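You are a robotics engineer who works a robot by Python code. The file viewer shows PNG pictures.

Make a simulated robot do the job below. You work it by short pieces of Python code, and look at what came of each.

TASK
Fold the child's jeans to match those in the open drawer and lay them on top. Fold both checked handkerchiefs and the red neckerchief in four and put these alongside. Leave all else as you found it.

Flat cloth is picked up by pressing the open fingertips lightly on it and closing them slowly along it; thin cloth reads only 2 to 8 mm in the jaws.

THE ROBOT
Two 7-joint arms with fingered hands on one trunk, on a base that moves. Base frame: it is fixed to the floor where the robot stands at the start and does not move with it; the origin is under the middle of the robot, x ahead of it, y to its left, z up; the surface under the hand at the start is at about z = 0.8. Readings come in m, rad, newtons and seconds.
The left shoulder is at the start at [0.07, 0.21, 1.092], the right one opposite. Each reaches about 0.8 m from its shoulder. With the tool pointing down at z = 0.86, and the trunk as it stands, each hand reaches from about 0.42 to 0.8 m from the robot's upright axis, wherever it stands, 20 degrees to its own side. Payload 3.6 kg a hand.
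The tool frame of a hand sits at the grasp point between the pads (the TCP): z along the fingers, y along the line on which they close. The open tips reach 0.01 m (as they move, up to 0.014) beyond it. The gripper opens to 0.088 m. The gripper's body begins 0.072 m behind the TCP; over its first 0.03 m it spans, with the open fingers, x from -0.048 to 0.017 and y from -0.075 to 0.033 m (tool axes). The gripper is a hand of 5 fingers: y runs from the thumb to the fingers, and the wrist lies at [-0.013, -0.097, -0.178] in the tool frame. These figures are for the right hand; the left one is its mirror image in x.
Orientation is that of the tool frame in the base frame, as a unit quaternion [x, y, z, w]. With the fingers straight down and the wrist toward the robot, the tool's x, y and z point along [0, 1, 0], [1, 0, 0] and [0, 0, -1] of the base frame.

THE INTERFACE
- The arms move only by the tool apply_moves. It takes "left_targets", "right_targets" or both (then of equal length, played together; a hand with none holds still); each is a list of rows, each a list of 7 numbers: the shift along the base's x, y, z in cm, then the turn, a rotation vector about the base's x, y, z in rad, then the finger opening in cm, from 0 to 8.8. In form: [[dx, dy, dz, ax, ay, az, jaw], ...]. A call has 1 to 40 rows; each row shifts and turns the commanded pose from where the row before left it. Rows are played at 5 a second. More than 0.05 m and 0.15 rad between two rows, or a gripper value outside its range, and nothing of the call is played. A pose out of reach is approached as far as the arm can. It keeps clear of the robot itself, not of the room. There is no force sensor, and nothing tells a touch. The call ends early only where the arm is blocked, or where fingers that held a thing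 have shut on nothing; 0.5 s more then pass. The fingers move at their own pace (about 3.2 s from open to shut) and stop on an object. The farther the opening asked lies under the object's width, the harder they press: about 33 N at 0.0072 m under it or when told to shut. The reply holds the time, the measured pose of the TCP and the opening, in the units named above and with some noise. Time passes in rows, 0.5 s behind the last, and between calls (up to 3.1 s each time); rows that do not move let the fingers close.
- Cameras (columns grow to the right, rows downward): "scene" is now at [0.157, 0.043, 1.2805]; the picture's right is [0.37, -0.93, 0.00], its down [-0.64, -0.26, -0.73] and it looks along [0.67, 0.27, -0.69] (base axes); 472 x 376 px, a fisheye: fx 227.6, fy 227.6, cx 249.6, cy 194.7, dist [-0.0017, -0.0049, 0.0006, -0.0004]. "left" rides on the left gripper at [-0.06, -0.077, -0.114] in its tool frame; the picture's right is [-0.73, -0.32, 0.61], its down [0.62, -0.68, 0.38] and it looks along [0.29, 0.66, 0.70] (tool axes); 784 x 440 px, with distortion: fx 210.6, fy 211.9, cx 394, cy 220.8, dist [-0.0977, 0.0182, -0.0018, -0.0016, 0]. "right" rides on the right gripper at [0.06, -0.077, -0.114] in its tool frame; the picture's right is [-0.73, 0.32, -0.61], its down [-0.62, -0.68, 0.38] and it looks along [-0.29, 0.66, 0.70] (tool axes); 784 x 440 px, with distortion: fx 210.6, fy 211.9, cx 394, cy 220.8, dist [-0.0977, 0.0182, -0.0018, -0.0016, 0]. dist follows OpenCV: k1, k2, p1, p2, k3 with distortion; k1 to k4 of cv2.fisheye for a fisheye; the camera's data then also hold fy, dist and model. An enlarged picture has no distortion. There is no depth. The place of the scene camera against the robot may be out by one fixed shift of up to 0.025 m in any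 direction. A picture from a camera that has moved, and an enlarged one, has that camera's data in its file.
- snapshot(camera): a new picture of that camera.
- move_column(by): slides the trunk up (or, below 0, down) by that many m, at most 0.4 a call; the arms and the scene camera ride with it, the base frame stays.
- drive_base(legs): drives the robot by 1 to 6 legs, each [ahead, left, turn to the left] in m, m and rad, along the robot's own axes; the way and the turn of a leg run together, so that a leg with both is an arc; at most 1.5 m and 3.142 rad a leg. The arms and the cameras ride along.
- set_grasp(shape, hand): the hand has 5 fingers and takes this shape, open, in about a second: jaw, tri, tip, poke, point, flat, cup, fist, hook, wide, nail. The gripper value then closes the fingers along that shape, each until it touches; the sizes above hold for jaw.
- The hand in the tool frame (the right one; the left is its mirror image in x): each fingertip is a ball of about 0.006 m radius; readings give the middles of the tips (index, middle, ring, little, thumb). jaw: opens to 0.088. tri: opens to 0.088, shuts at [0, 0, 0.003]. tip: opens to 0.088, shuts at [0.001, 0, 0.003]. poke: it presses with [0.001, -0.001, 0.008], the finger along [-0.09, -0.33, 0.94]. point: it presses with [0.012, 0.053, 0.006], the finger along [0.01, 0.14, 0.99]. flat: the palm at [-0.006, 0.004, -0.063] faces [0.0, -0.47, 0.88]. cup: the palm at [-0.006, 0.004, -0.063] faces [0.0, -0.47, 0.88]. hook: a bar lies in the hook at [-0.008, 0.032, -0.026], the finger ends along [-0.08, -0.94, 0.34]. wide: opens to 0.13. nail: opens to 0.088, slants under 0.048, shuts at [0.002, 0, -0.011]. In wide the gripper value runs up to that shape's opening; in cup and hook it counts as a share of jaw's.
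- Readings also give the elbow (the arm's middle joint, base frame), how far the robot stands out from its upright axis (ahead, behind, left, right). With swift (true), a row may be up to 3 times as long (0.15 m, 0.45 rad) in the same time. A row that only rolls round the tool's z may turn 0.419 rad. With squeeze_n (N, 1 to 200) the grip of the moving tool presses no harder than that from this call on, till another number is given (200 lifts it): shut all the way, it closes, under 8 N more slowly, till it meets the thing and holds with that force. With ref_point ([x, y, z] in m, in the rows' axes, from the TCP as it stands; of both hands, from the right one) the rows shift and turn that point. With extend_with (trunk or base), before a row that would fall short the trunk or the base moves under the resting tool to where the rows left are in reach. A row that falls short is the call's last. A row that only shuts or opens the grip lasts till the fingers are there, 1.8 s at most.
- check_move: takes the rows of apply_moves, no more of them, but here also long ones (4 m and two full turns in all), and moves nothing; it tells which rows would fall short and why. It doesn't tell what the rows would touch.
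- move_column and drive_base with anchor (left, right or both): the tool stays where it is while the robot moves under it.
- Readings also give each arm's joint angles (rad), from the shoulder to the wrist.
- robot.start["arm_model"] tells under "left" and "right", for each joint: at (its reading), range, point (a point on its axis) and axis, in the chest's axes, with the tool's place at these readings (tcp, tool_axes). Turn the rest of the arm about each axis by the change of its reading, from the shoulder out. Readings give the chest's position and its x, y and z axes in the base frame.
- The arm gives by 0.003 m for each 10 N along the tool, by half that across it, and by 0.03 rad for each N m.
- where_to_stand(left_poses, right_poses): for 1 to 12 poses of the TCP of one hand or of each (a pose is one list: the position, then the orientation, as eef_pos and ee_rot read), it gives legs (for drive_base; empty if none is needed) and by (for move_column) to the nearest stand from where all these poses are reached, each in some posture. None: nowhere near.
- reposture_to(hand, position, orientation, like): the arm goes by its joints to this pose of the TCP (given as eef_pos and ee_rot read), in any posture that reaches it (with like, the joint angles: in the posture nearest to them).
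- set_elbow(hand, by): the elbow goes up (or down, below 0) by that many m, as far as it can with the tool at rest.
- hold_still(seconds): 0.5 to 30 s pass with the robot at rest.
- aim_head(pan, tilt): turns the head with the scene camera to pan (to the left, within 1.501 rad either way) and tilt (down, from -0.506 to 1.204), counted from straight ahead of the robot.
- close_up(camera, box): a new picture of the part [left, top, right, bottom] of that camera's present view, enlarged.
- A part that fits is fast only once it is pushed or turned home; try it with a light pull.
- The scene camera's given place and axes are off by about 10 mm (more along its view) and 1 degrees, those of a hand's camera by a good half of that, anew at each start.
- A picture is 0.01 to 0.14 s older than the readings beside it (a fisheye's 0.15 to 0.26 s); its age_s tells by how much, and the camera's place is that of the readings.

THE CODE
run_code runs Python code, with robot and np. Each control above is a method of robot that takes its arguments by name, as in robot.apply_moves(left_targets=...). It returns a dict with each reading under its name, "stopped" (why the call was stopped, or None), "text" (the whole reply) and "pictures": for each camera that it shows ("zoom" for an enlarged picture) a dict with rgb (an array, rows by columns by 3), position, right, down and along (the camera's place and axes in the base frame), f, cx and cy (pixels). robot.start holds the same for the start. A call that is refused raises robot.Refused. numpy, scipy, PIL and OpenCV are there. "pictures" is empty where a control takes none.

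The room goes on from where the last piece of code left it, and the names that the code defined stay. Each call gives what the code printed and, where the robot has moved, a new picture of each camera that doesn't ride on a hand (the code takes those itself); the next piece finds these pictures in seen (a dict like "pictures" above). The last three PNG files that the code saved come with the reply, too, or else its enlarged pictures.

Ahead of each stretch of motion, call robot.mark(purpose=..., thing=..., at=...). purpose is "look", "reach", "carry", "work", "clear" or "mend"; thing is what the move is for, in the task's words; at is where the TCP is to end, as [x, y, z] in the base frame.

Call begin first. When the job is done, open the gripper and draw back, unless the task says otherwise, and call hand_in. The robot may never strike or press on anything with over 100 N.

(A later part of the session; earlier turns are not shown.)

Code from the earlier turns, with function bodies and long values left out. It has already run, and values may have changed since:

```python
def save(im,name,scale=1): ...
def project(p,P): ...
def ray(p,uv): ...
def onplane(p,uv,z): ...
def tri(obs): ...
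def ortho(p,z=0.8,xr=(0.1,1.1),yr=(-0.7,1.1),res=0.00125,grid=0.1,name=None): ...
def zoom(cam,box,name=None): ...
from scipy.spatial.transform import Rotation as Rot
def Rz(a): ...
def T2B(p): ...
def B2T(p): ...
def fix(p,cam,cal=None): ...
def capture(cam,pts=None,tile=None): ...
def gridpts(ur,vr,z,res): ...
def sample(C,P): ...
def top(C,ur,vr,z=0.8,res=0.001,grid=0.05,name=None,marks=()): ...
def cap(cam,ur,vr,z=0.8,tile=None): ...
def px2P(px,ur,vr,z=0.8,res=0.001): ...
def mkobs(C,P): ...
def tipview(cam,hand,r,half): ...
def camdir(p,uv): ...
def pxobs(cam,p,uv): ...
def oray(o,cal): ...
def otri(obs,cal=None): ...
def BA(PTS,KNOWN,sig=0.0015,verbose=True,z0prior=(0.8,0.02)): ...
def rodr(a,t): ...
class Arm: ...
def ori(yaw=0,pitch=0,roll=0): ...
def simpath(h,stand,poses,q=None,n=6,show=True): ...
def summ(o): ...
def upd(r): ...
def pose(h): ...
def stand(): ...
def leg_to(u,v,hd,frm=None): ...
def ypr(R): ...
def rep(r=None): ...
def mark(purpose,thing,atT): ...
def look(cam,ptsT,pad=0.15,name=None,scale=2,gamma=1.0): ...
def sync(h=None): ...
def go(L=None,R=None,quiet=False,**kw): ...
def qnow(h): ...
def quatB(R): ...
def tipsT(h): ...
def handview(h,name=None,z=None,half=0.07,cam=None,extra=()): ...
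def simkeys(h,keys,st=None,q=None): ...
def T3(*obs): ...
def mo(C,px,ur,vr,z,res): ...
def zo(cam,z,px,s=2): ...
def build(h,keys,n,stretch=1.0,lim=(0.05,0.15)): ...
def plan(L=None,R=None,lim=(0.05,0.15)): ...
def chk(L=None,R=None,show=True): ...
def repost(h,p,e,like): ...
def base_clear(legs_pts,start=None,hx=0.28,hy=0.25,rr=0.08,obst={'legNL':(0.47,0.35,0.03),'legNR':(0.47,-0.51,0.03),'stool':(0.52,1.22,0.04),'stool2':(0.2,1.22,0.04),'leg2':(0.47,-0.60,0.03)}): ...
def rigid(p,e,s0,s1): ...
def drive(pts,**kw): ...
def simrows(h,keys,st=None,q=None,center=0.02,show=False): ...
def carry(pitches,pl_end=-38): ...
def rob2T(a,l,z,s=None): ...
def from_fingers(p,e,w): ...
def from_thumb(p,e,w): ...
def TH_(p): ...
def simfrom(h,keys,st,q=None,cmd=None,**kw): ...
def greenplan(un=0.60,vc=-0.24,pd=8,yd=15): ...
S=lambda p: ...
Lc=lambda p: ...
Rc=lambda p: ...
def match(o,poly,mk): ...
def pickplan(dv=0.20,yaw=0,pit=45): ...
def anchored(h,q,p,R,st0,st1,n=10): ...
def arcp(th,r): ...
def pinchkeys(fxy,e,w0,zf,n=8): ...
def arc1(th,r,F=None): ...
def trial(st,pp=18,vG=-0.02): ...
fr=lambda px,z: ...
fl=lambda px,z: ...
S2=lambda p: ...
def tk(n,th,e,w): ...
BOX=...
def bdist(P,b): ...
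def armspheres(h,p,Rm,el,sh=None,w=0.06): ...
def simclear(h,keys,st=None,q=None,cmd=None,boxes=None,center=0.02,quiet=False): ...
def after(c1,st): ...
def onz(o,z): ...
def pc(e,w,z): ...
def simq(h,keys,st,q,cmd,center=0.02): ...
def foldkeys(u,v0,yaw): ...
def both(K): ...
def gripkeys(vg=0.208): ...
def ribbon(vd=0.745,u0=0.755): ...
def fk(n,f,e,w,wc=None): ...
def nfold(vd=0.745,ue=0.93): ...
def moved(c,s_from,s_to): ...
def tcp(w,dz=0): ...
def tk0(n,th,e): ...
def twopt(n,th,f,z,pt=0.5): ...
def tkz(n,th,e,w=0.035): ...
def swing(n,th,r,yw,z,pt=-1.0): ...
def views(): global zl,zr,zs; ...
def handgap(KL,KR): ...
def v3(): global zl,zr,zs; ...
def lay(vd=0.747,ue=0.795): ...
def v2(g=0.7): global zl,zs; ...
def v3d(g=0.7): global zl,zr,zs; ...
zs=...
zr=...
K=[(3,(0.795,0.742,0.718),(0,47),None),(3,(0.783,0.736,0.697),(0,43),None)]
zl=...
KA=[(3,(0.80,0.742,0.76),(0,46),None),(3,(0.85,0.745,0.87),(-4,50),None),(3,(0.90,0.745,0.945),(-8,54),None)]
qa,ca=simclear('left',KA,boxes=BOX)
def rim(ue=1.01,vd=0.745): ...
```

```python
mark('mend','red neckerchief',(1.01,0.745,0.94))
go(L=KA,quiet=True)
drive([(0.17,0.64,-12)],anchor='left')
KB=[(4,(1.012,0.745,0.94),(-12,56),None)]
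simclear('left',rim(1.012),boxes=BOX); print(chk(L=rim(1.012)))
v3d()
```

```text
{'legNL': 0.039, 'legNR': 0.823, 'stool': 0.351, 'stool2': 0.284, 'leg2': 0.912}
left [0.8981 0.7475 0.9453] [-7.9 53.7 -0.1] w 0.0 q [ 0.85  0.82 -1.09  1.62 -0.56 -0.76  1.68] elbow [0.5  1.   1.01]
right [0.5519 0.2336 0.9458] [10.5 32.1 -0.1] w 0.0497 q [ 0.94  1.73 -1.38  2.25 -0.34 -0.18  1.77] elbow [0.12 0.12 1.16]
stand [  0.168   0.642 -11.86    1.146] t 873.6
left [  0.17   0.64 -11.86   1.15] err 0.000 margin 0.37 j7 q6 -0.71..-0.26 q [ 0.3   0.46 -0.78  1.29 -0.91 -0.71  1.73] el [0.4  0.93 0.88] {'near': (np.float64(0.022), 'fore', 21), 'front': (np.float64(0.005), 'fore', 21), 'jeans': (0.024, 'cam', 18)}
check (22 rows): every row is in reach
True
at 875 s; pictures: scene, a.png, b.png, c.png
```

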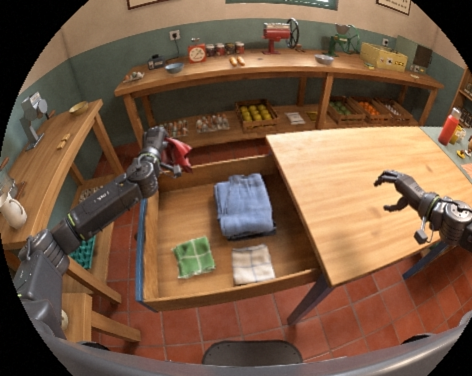

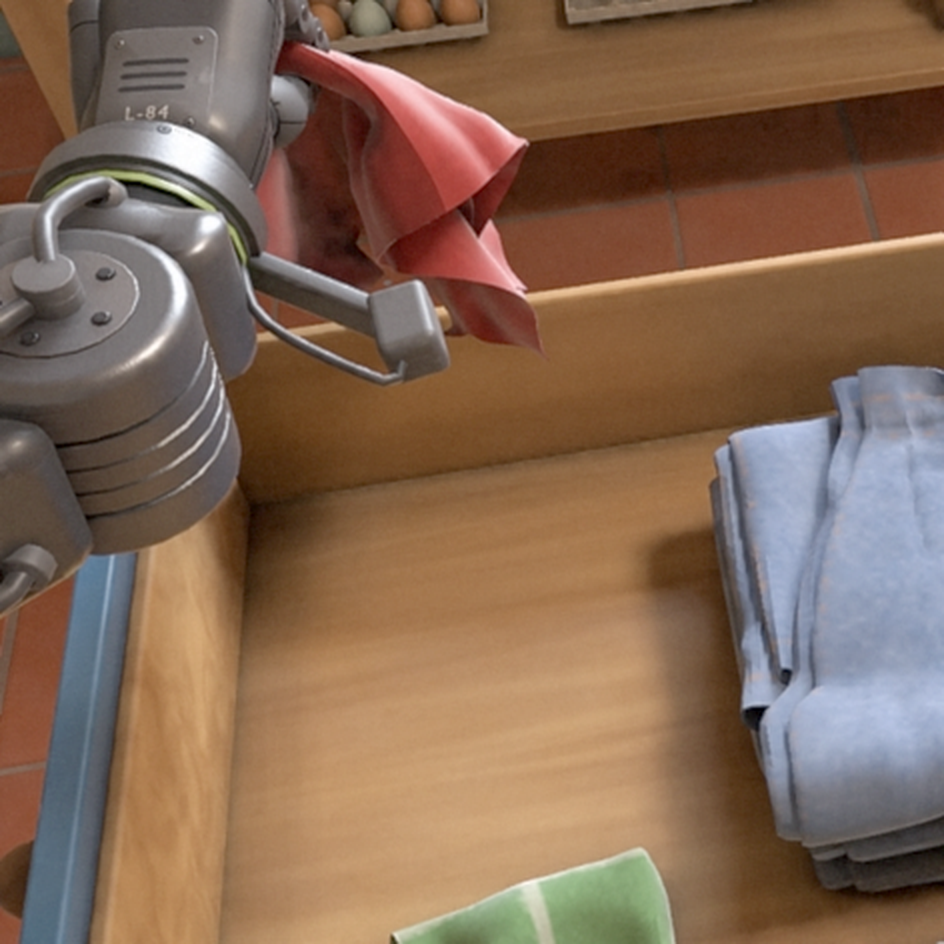

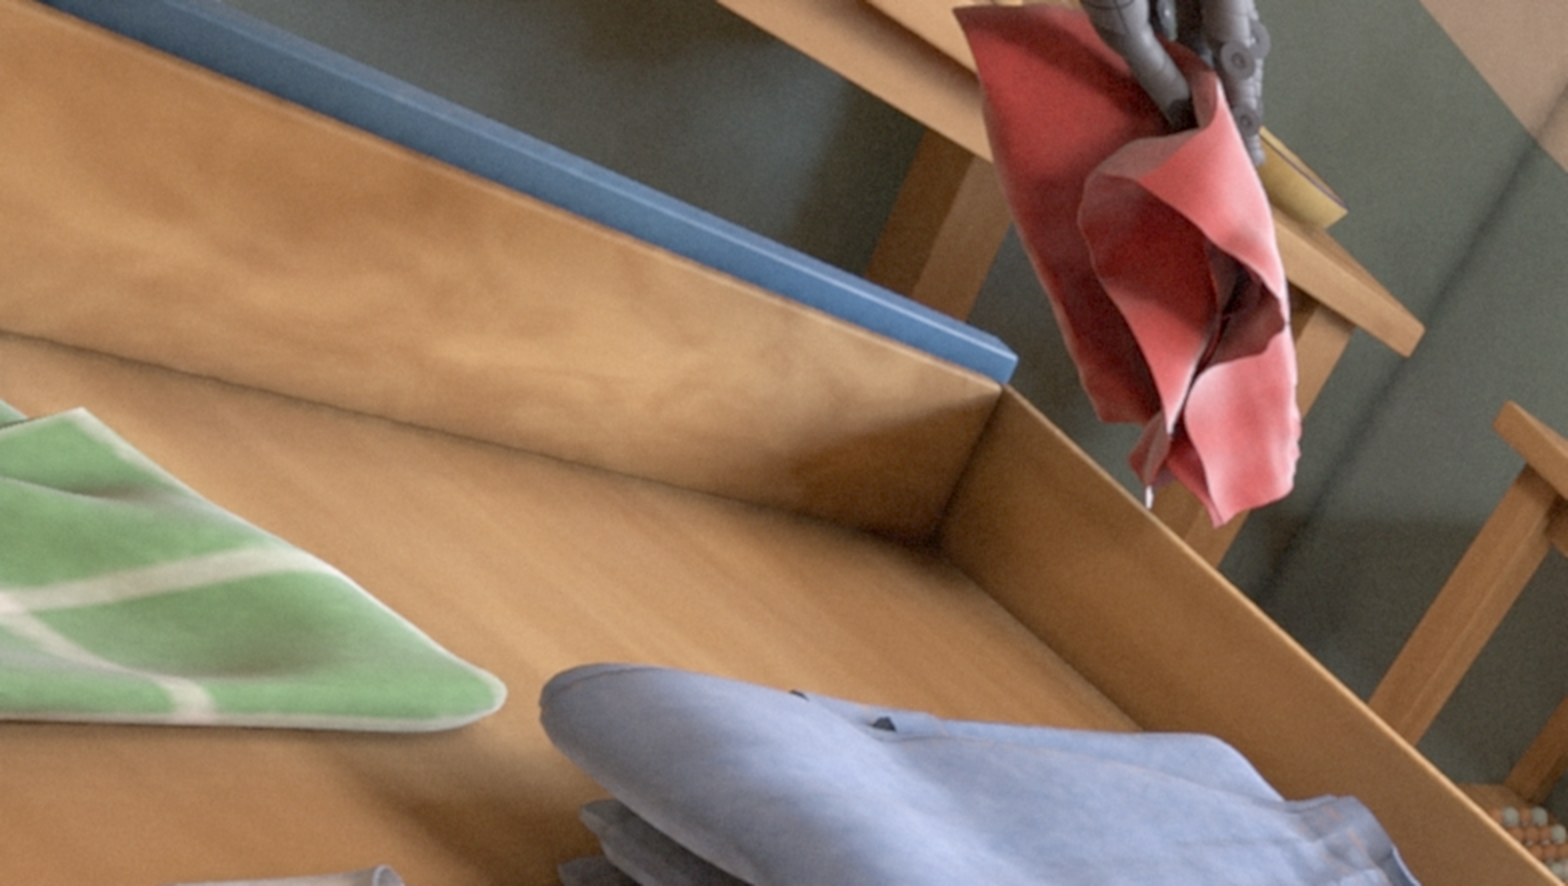

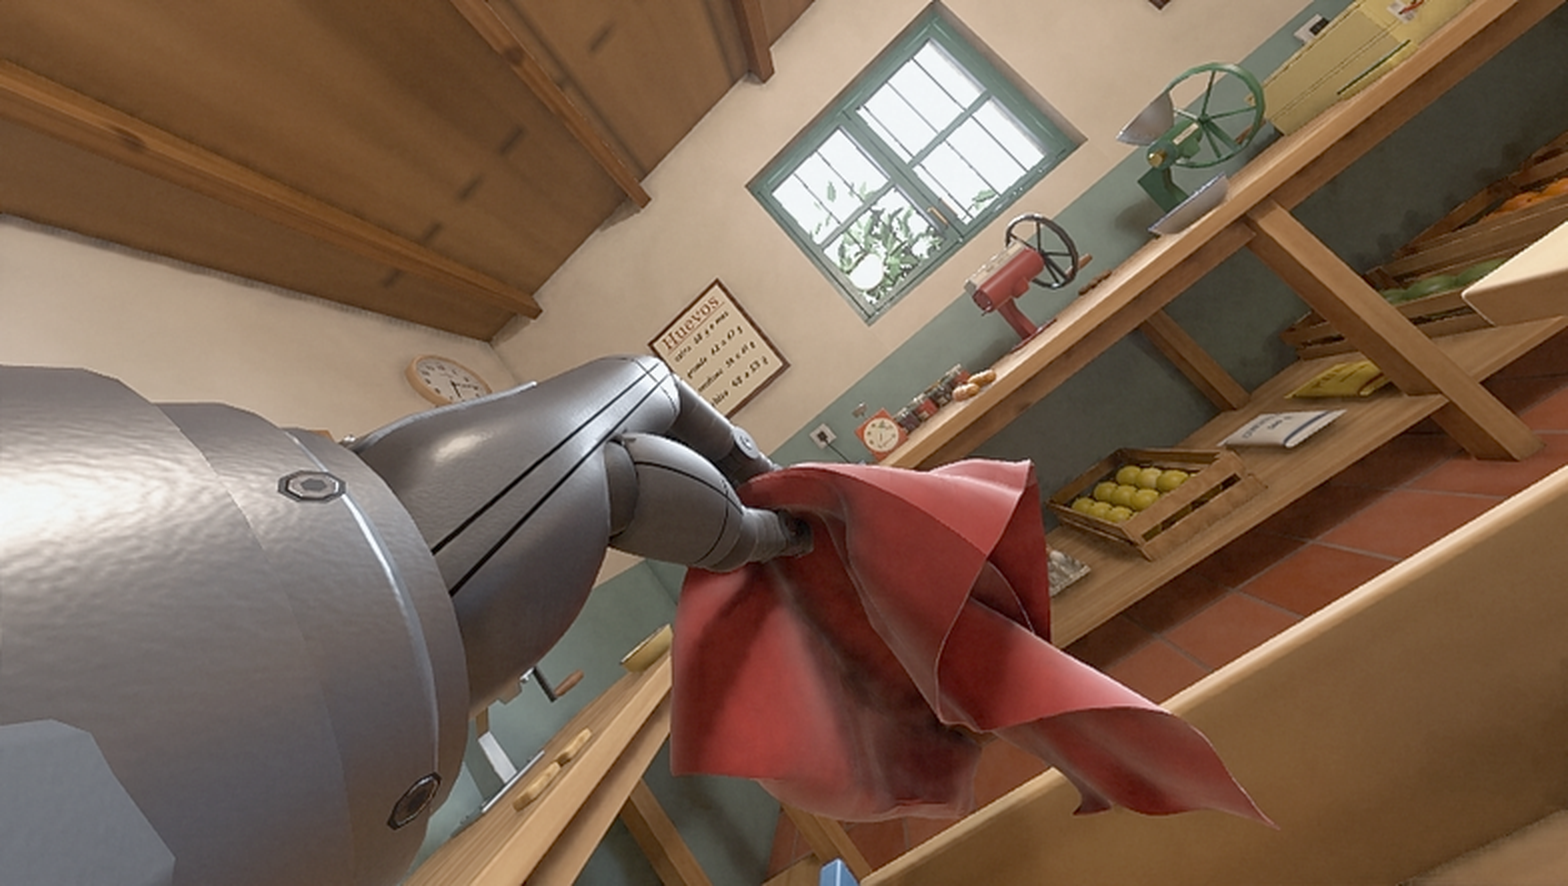

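```python
p=pose('left')[0]
for nm,X in [('D',T3(S((546,357)),Lc((1278,828)),Rc((1149,508)))),('A',T3(Lc((1075,815)),Rc((1131,460)))),('A2',T3(S((447,333)),Lc((1075,815)))),('foldL',T3(Lc((672,773)),Rc((954,10)))),('low',T3(Lc((965,815)),Rc((1103,421))))]:
    print(nm,X,(X[0]-p).round(3))
print('rim inner',onz(S((600,293)),0.752),'outer',onz(S((600,283)),0.752))
for ue,yw in [(1.03,-6),(1.04,-4),(1.05,-4)]:
    K=[(4,(ue,0.745,0.94),(yw,58),None),(3,(ue-0.015,0.745,0.875),(yw,56),None)]+rim()[2:5]
    simclear('left',K,boxes=BOX); chk(L=K)
```

```text
D (array([0.883, 0.688, 0.797]), array([1.9, 1.4, 0.6])) [-0.015 -0.06  -0.148]
A (array([0.911, 0.733, 0.795]), array([1.1, 1.1])) [ 0.013 -0.015 -0.15 ]
A2 (array([0.914, 0.732, 0.792]), array([1.8, 1.8])) [ 0.016 -0.016 -0.153]
foldL (array([0.843, 0.796, 0.913]), array([0.2, 0.2])) [-0.055  0.048 -0.032]
low (array([0.936, 0.776, 0.79 ]), array([0.3, 0.3])) [ 0.038  0.028 -0.155]
rim inner [0.973 0.667 0.752] outer [0.98  0.667 0.752]
left [  0.17   0.64 -11.86   1.15] err 0.000 margin 0.28 j7 q6 -0.73..-0.38 q [ 0.51  0.46 -0.92  1.13 -1.07 -0.73  1.98] el [0.45 0.92 0.91] {'near': (np.float64(0.062), 'fore', 15), 'front': (np.float64(0.025), 'fore', 15), 'jeans': (0.033, 'cam', 15)}
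check (16 rows): every row is in reach
left [  0.17   0.64 -11.86   1.15] err 0.060 margin 0.00 j3 q6 -0.75..-0.40 q [ 0.81  0.04 -2.57  0.03 -0.32 -0.75  3.  ] el [0.48 0.79 0.92] {'near': (np.float64(0.075), 'fore', 15), 'front': (0.055, 'wrist', 13), 'jeans': (0.033, 'cam', 15)}
check (16 rows): every row is in reach
left [  0.17   0.64 -11.86   1.15] err 0.029 margin 0.22 j4 q6 -0.67..-0.36 q [ 0.4   0.37 -0.65  1.13 -1.21 -0.59  1.88] el [0.43 0.9  0.89] {'near': (np.float64(0.046), 'fore', 16), 'front': (np.float64(0.022), 'fore', 16), 'jeans': (0.033, 'cam', 16)}
check (17 rows): left hand would fall short: row 5, 6, 7 (row 5: the arm is stretched; short by 0.007 m and 0.0 rad; another posture of the arm reaches the last pose; with extend_with the robot looks for a place from which the rows are in reach)
at 875 s; pictures: scene
```

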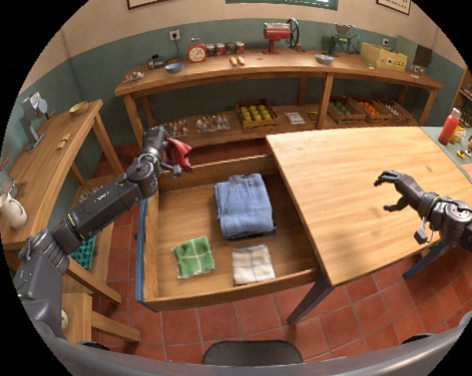

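```python
K=[(4,(1.024,0.745,0.935),(-8,57),None),(3,(1.012,0.745,0.865),(-8,56),None),(3,(0.965,0.745,0.828),(-6,54),None)]
simclear('left',K,boxes=BOX)
def v3r(g=0.6):
    global zs,zl,zr
    p=pose('left')[0]
    zs=look('scene',[(0.85,0.63,0.65),(1.02,0.63,0.75),(1.02,0.86,0.75),(0.85,0.86,0.65),p],name='a.png',gamma=g,pad=0.03)
    zr=look('right',[(0.85,0.66,0.70),(1.04,0.66,0.68),(1.04,0.85,0.75),(0.85,0.85,0.78),p],name='b.png',gamma=g,pad=0.1)
    zl=look('left',[(0.9,0.63,0.68),(1.0,0.63,0.75),(1.0,0.86,0.75),(0.9,0.86,0.68),p],name='c.png',gamma=g-0.1,pad=0.1)
if chk(L=K):
    go(L=K); v3r()
```

```text
left [  0.17   0.64 -11.86   1.15] err 0.000 margin 0.06 j7 q6 -0.66..-0.34 q [ 0.8   0.41 -0.94  0.8  -1.35 -0.49  2.3 ] el [0.51 0.88 0.96] {'front': (0.07, 'wrist', 9)}
check (10 rows): every row is in reach
left dev mm [-0.3 -0.2  0.7] deg [ 0.1 -0.   0.1]
left [0.9647 0.7448 0.8287] [-6.1 54.   0.2] w 0.0 q [ 0.79  0.44 -0.96  0.87 -1.28 -0.51  2.24] elbow [0.51 0.89 0.96]
right [0.552  0.2328 0.9455] [10.5 32.1 -0.1] w 0.0497 q [ 0.94  1.73 -1.38  2.25 -0.34 -0.18  1.77] elbow [0.12 0.12 1.16]
stand [  0.168   0.641 -11.86    1.146] t 877.3
at 878 s; pictures: scene, a.png, b.png, c.png
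```

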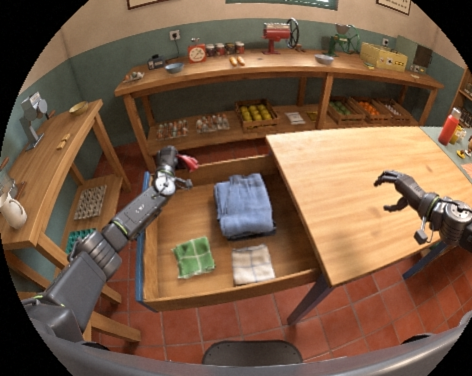

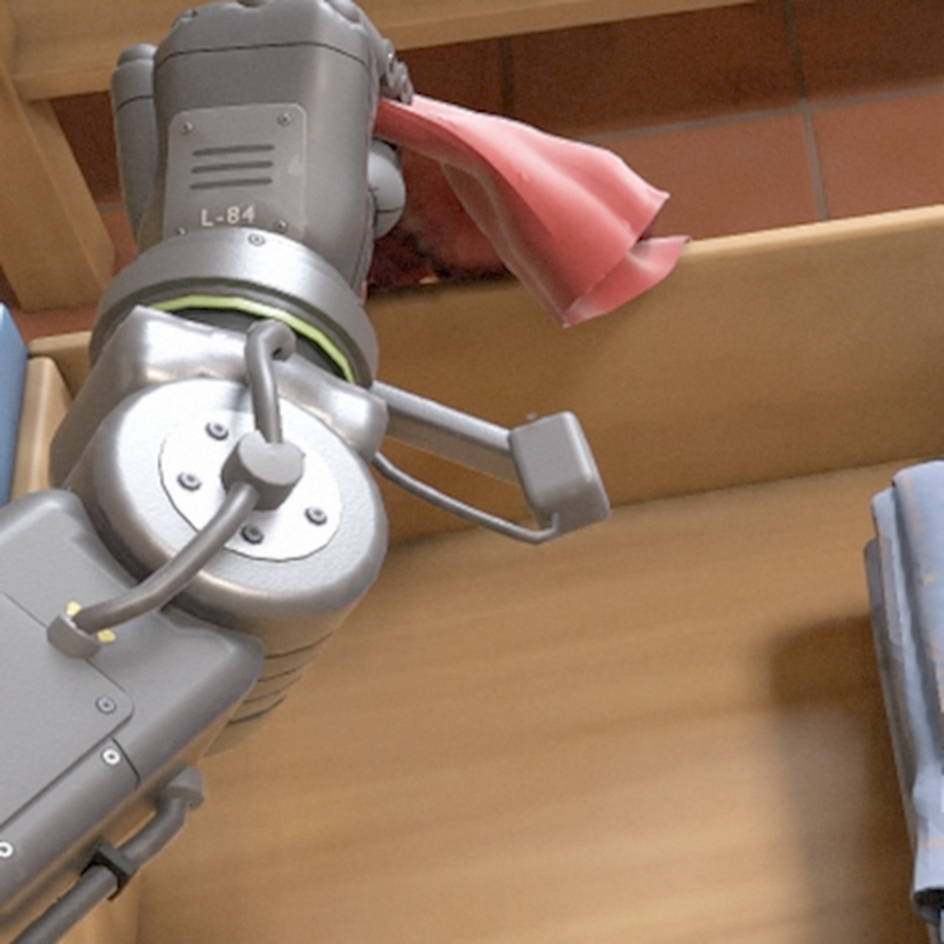

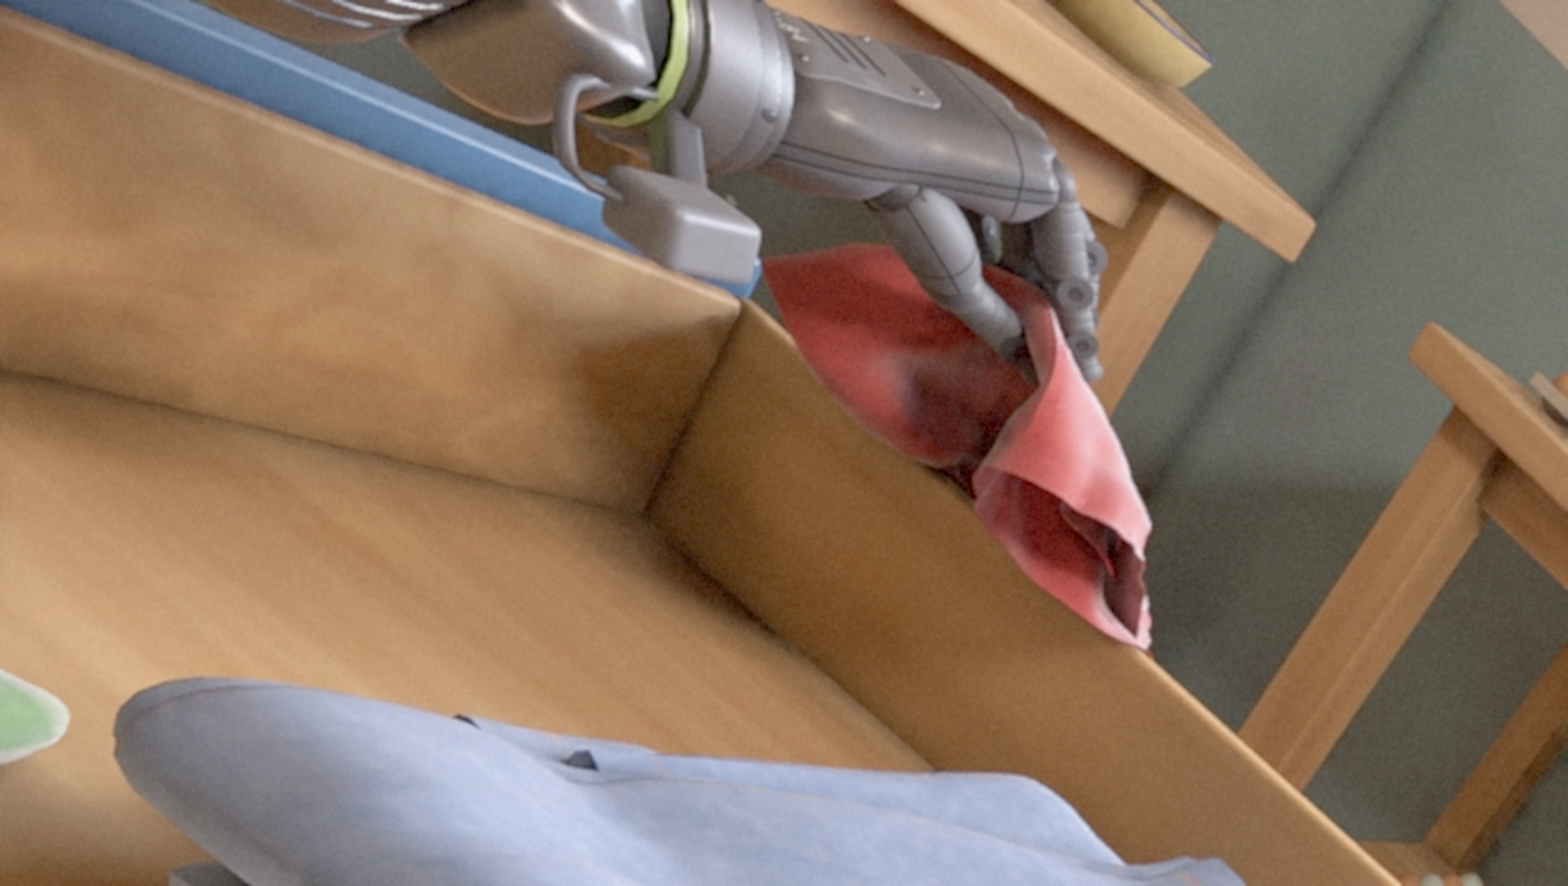

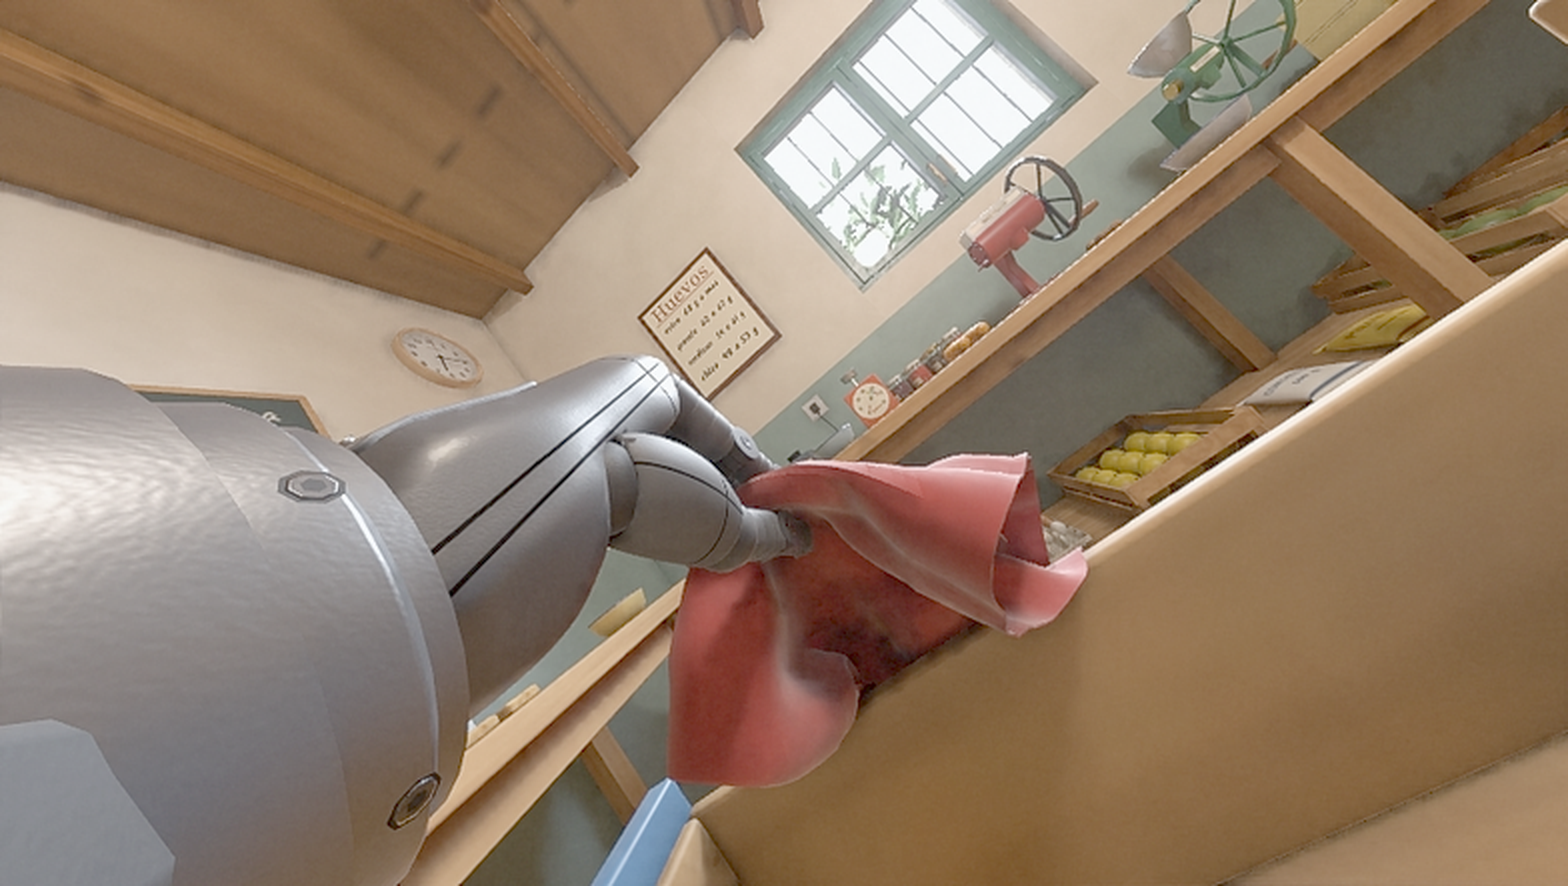

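```python
K=[(3,(0.975,0.74,0.868),(-24,56),None),(3,(0.964,0.735,0.882),(-46,56),None)]
K2=[(3,(0.95,0.735,0.83),(-46,54),None),(2,(0.92,0.735,0.805),(-42,52),None)]
simclear('left',K+K2,boxes=BOX)
if chk(L=K+K2):
    go(L=K); v3r()
```

```text
left [  0.17   0.64 -11.86   1.15] err 0.106 margin 0.00 j7 q6 -0.48..-0.39 q [ 0.99  0.76 -1.55  1.07 -1.73 -0.48  3.  ] el [0.52 0.98 1.02] {'far': (0.076, 'little', 12), 'front': (0.018, 'wrist', 12)}
check (13 rows): left hand would fall short: row 4, 5, 6, 7, 9, 10 (row 4: joint 7 at its end (1 is at the shoulder); short by 0.005 m and 0.087 rad; another posture of the arm reaches the last pose; with extend_with the robot looks for a place from which the rows are in reach)
at 878 s; pictures: scene
```

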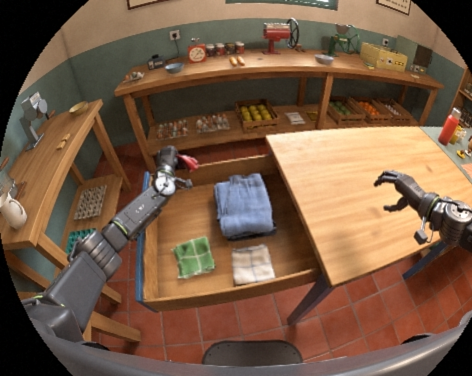

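```python
for yw,pt,rl in [(-46,40,0),(-46,30,0),(-36,45,0),(-36,35,0),(-40,50,15),(-30,52,0),(-35,50,25),(-40,56,-15)]:
    K=[(3,(0.972,0.74,0.868),(yw/2,(54+pt)/2,rl/2),None),(3,(0.964,0.735,0.882),(yw,pt,rl),None),(3,(0.95,0.735,0.83),(yw,pt,rl),None),(2,(0.92,0.735,0.805),(yw+4,pt,rl),None)]
    print((yw,pt,rl)); simclear('left',K,boxes=BOX); chk(L=K)
```

```text
(-46, 40, 0)
left [  0.17   0.64 -11.86   1.15] err 0.087 margin 0.00 j7 q6 -0.42..-0.02 q [ 1.02  0.75 -1.48  1.11 -1.74 -0.19  3.  ] el [0.52 0.97 1.02] {'far': (0.077, 'little', 13), 'front': (0.054, 'cuff', 13)}
check (14 rows): every row is in reach
(-46, 30, 0)
left [  0.17   0.64 -11.86   1.15] err 0.001 margin 0.16 j4 q6 -0.42..0.74 q [ 0.95  0.58 -1.08  0.78 -0.84  0.39  1.84] el [0.53 0.93 1.  ] {'far': (0.077, 'little', 14), 'front': (0.075, 'wrist', 0)}
check (15 rows): every row is in reach
(-36, 45, 0)
left [  0.17   0.64 -11.86   1.15] err 0.058 margin 0.00 j7 q6 -0.43..-0.17 q [ 0.99  0.69 -1.49  0.99 -1.67 -0.34  3.  ] el [0.52 0.96 1.01] {'front': (0.043, 'wrist', 10)}
check (11 rows): every row is in reach
(-36, 35, 0)
left [  0.17   0.64 -11.86   1.15] err 0.000 margin 0.68 j4 q6 -0.40..0.29 q [ 0.9   0.64 -1.15  0.96 -0.58  0.07  1.7 ] el [0.52 0.95 0.99] {'front': (0.072, 'cuff', 10)}
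check (11 rows): every row is in reach
(-40, 50, 15)
left [  0.17   0.64 -11.86   1.15] err 0.001 margin 0.00 j7 q6 -0.58..-0.24 q [ 1.02  0.63 -1.65  0.98 -1.36 -0.58  2.66] el [0.53 0.94 1.01] {'front': (0.034, 'wrist', 10)}
check (11 rows): every row is in reach
(-30, 52, 0)
left [  0.17   0.64 -11.86   1.15] err 0.033 margin 0.00 j7 q6 -0.57..-0.27 q [ 0.99  0.62 -1.6   0.92 -1.54 -0.57  2.97] el [0.53 0.94 1.  ] {'front': (0.024, 'wrist', 10)}
check (11 rows): left hand would fall short: row 8, 9 (row 8: joint 7 at its end (1 is at the shoulder); short by 0.018 m and 0.0 rad; another posture of the arm reaches the last pose; with extend_with the robot looks for a place from which the rows are in reach)
(-35, 50, 25)
left [  0.17   0.64 -11.86   1.15] err 0.000 margin 0.81 j4 q6 -0.49..-0.34 q [ 0.67  0.49 -0.92  1.05 -1.29 -0.49  1.92] el [0.49 0.92 0.94] {'front': (np.float64(0.055), 'fore', 10), 'jeans': (0.075, 'cam', 10)}
check (11 rows): every row is in reach
(-40, 56, -15)
left [  0.17   0.64 -11.86   1.15] err 0.168 margin 0.00 j7 q6 -0.49..-0.29 q [ 0.92  0.84 -1.46  1.15 -1.69 -0.49  3.  ] el [0.5  1.   1.01] {'far': (0.067, 'little', 15), 'front': (-0.001, 'wrist', 15)}
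check (16 rows): left hand would fall short: row 4, 5, 6, 7, 8, 11, 12, 13 (row 4: joint 7 at its end (1 is at the shoulder); short by 0.004 m and 0.035 rad; the last pose is in reach with the trunk moved by -0.15 m; with extend_with the robot looks for a place from which the rows are in reach)
at 878 s; pictures: scene
```

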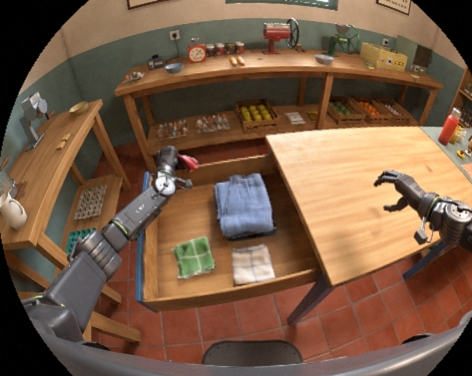

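```python
def oriT(yaw,pitch,tilt):
    # yaw, then left side up by tilt about the horizontal forward axis, then pitch
    M=Rz(np.radians(yaw))@Rot.from_euler('x',tilt,degrees=True).as_matrix()@Rot.from_euler('y',-pitch,degrees=True).as_matrix()
    e=Rot.from_matrix(M).as_euler('ZYX',degrees=True)
    return (float(e[0]),float(-e[1]),float(e[2]))
for yw,pt,tl in [(-40,45,15),(-40,45,25),(-45,40,20),(-35,48,25),(-50,40,25)]:
    e=oriT(yw,pt,tl)
    K=[(3,(0.972,0.74,0.868),oriT(yw/2,(54+pt)/2,tl/2),None),(3,(0.964,0.735,0.882),e,None),(3,(0.95,0.735,0.83),e,None),(2,(0.92,0.735,0.805),e,None)]
    print((yw,pt,tl),np.round(e)); simclear('left',K,boxes=BOX); chk(L=K)
```

```text
(-40, 45, 15) [-55.  43.  21.]
left [  0.17   0.64 -11.86   1.15] err 0.045 margin 0.00 j7 q6 -0.62..-0.19 q [ 1.3   0.62 -2.19  0.94 -1.48 -0.62  3.  ] el [0.55 0.94 1.06] {'front': (0.044, 'wrist', 11)}
check (12 rows): every row is in reach
(-40, 45, 25) [-63.  40.  33.]
left [  0.17   0.64 -11.86   1.15] err 0.008 margin 0.00 j7 q6 -0.62..-0.18 q [ 1.26  0.59 -2.13  0.9  -1.56 -0.62  2.91] el [0.55 0.93 1.05] {'front': (0.043, 'wrist', 12)}
check (13 rows): every row is in reach
(-45, 40, 20) [-61.  37.  25.]
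left [  0.17   0.64 -11.86   1.15] err 0.054 margin 0.00 j7 q6 -0.60..-0.09 q [ 1.4   0.59 -2.34  0.95 -1.48 -0.6   3.  ] el [0.56 0.93 1.08] {'front': (0.059, 'cuff', 13)}
check (14 rows): every row is in reach
(-35, 48, 25) [-60.  42.  35.]
left [  0.17   0.64 -11.86   1.15] err 0.000 margin 0.02 j7 q6 -0.45..-0.21 q [ 0.99  0.64 -1.54  0.93 -1.84 -0.45  2.77] el [0.53 0.94 1.  ] {'front': (0.036, 'wrist', 11)}
check (12 rows): every row is in reach
(-50, 40, 25) [-70.  36.  31.]
left [  0.17   0.64 -11.86   1.15] err 0.050 margin 0.00 j3 q6 -0.73..-0.16 q [ 1.45  0.51 -2.57  0.96 -1.4  -0.73  3.  ] el [0.57 0.91 1.09] {'front': (0.052, 'cam', 15)}
check (16 rows): every row is in reach
at 878 s; pictures: scene
```

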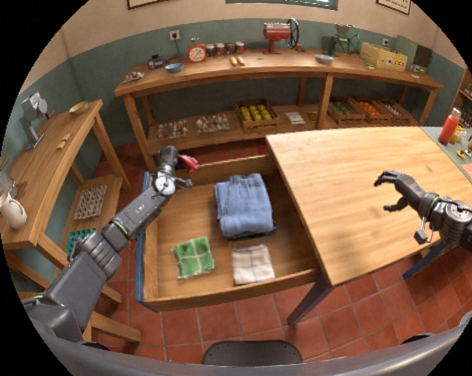

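```python
eT=oriT(-38,46,20)
K=[(3,(0.974,0.74,0.870),oriT(-20,50,10),None),(3,(0.966,0.735,0.884),eT,None)]
K2=[(3,(0.95,0.735,0.83),eT,None),(2,(0.92,0.735,0.805),eT,None)]
if chk(L=K+K2):
    go(L=K); v3r()
```

```text
check (11 rows): every row is in reach
left dev mm [-0.5 -0.2  0.5] deg [-0.  -0.2  0. ]
left [0.9655 0.7348 0.8845] [-57.6  42.6  27.9] w 0.0 q [ 0.77  0.41 -0.37  0.89 -1.33  0.43  1.5 ] elbow [0.52 0.9  0.96]
right [0.5521 0.233  0.9456] [10.5 32.1 -0.1] w 0.0497 q [ 0.94  1.73 -1.38  2.25 -0.34 -0.18  1.77] elbow [0.12 0.12 1.16]
stand [  0.168   0.641 -11.86    1.146] t 880.0
at 880 s; pictures: scene, a.png, b.png, c.png
```

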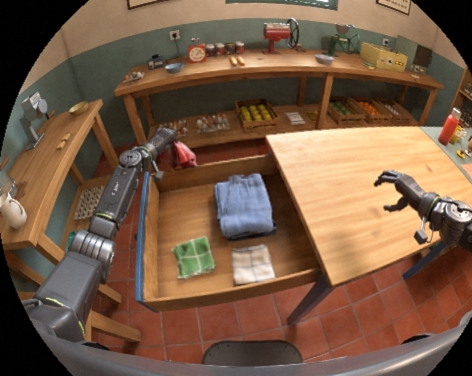

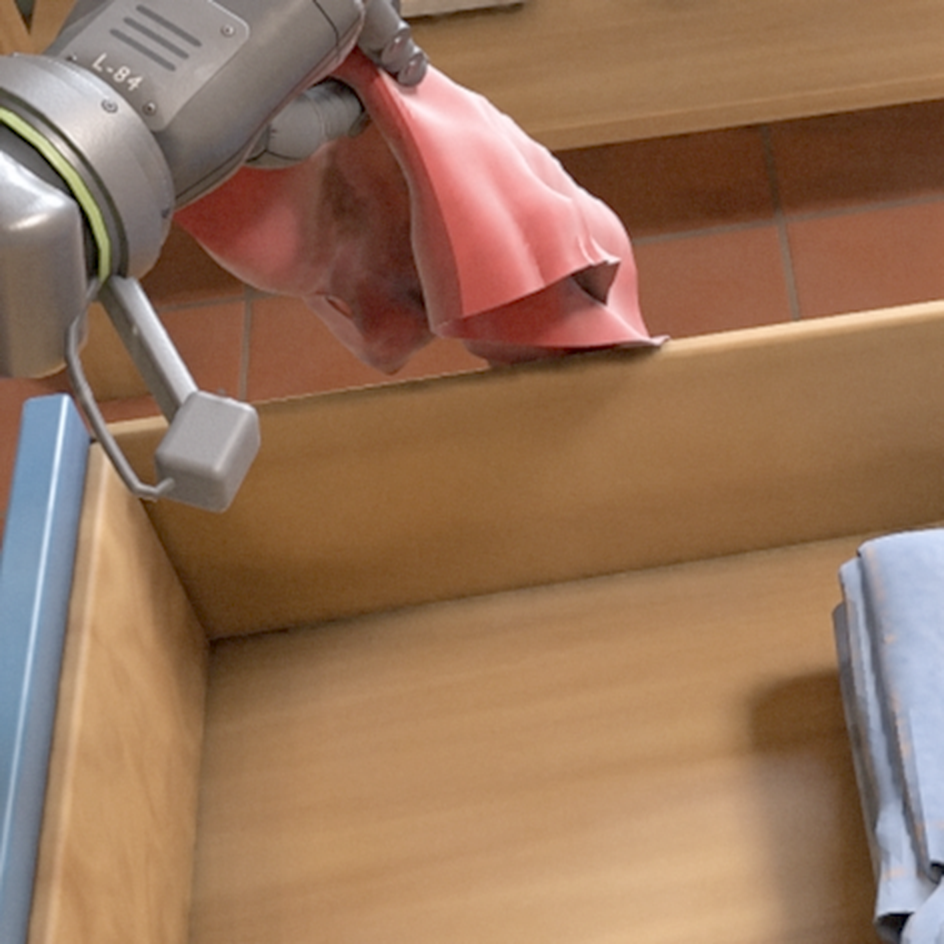

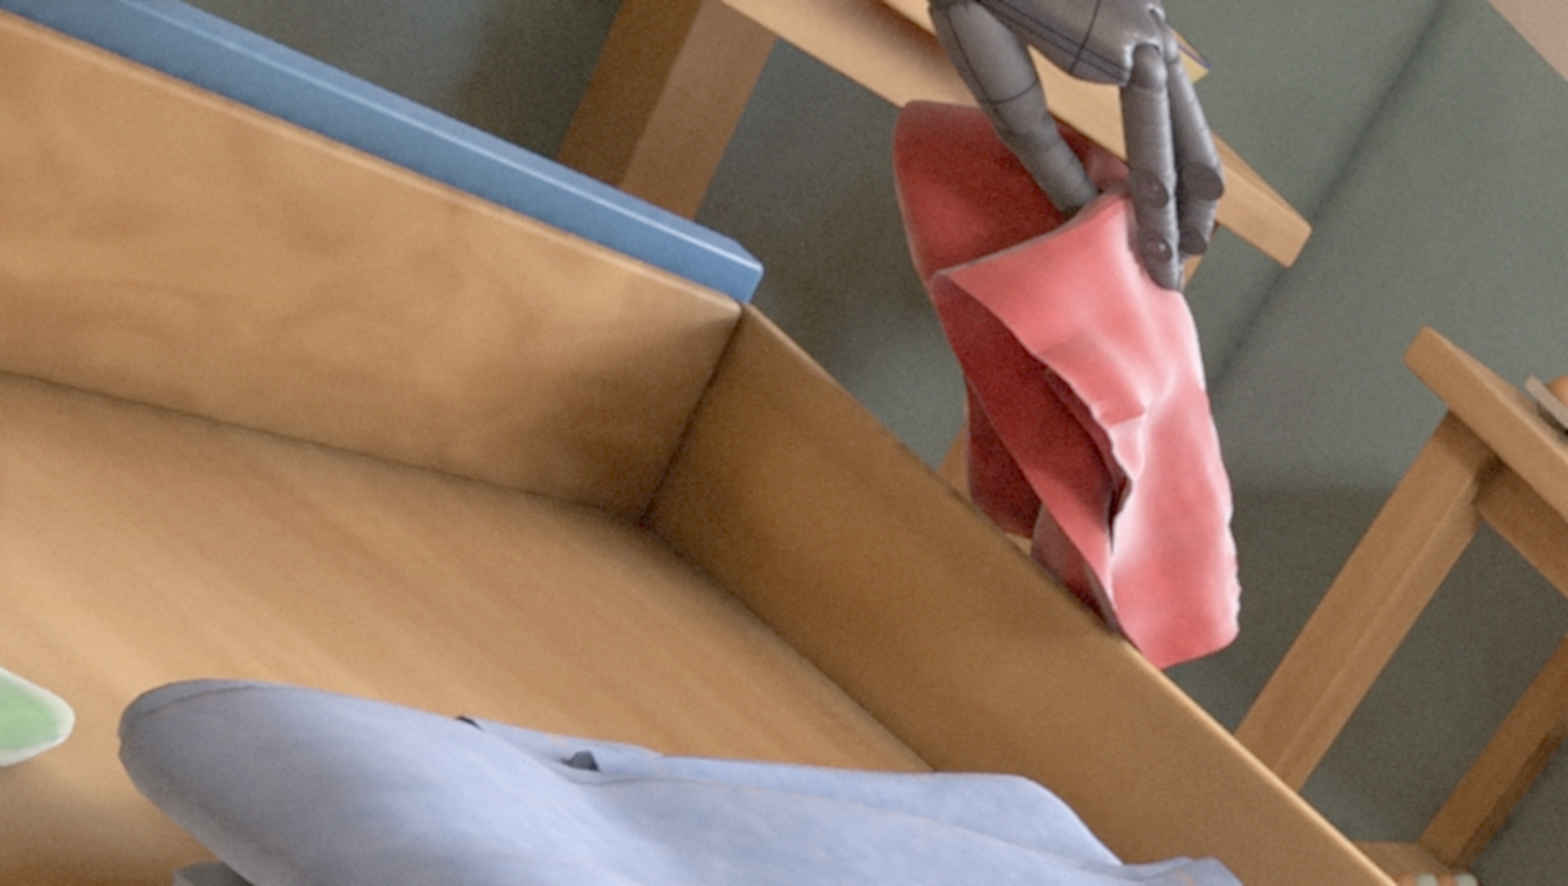

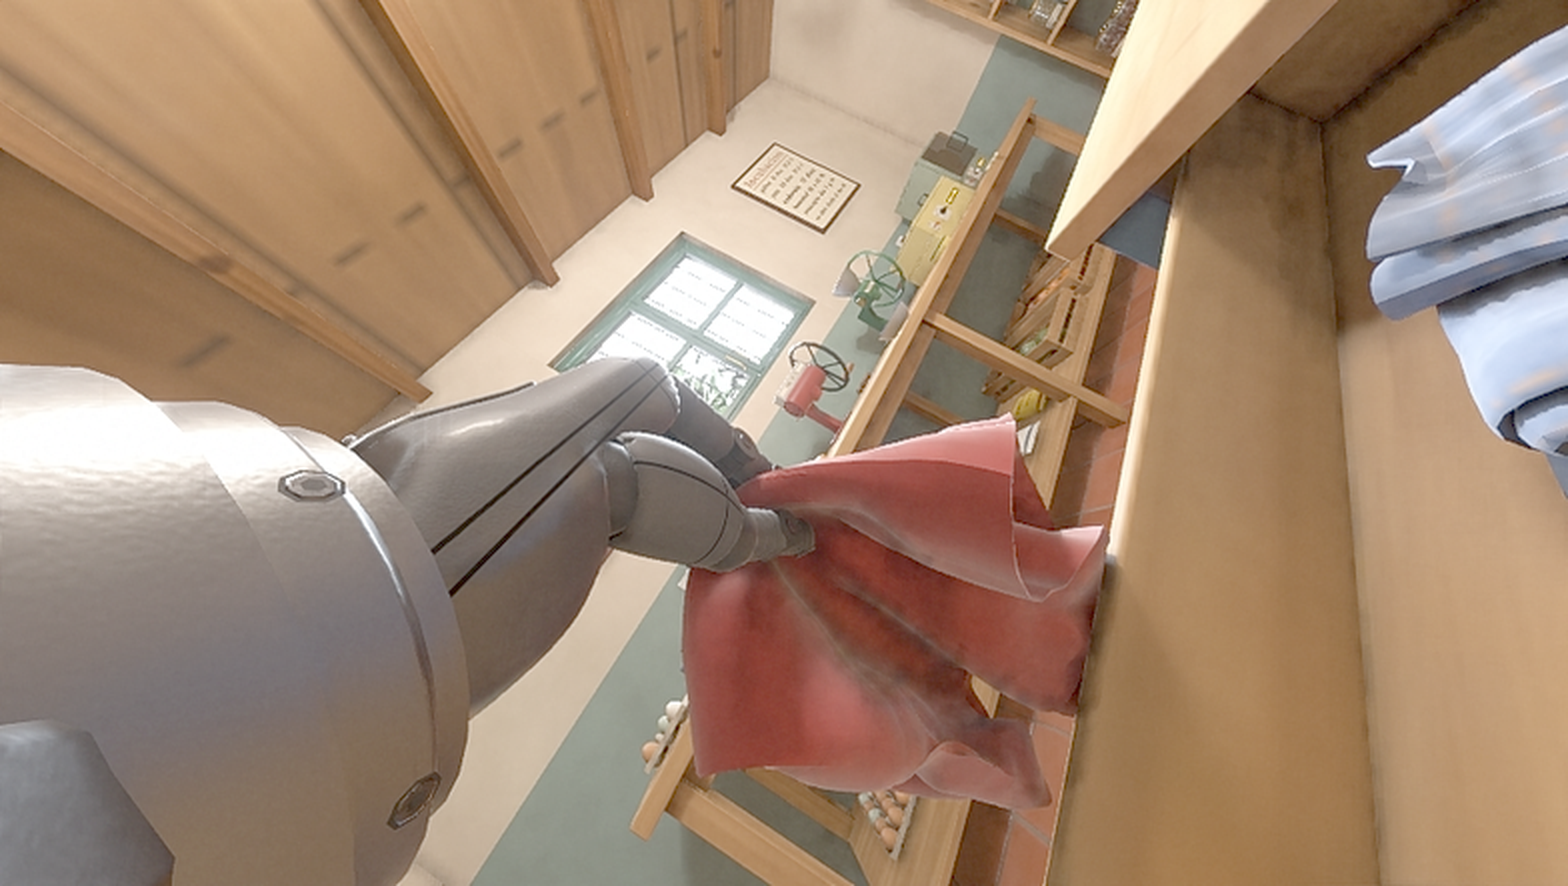

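```python
print('low',T3(S((393,372)),Lc((1047,805))),'kink',T3(S((322,297)),Lc((917,778))),'foldL',T3(Lc((700,775)),Rc((905,105))))
K2=[(3,(0.958,0.733,0.835),eT,None),(3,(0.925,0.735,0.808),oriT(-32,48,16),None)]
simclear('left',K2,boxes=BOX)
if chk(L=K2):
    go(L=K2); v3r()
```

```text
low (array([1.009, 0.773, 0.731]), array([0.4, 0.4])) kink (array([0.973, 0.782, 0.801]), array([4.5, 4.5])) foldL (array([0.936, 0.806, 0.87 ]), array([0.9, 0.9]))
left [  0.17   0.64 -11.86   1.15] err 0.000 margin 0.64 j4 q6 0.37..0.51 q [ 0.57  0.29 -0.18  0.92 -1.19  0.37  1.22] el [0.47 0.88 0.91] {'front': (0.04, 'wrist', 5)}
check (6 rows): every row is in reach
left dev mm [-0.1 -0.7  0.2] deg [ 0.4 -0.  -0.1]
left [0.9249 0.7343 0.8082] [-49.4  45.3  23.6] w 0.0 q [ 0.55  0.32 -0.21  0.97 -1.19  0.34  1.26] elbow [0.47 0.88 0.91]
right [0.5521 0.2328 0.9454] [10.5 32.1 -0.1] w 0.0497 q [ 0.94  1.73 -1.38  2.25 -0.34 -0.18  1.77] elbow [0.12 0.12 1.16]
stand [  0.168   0.641 -11.86    1.146] t 882.0
at 882 s; pictures: scene, a.png, b.png, c.png
```

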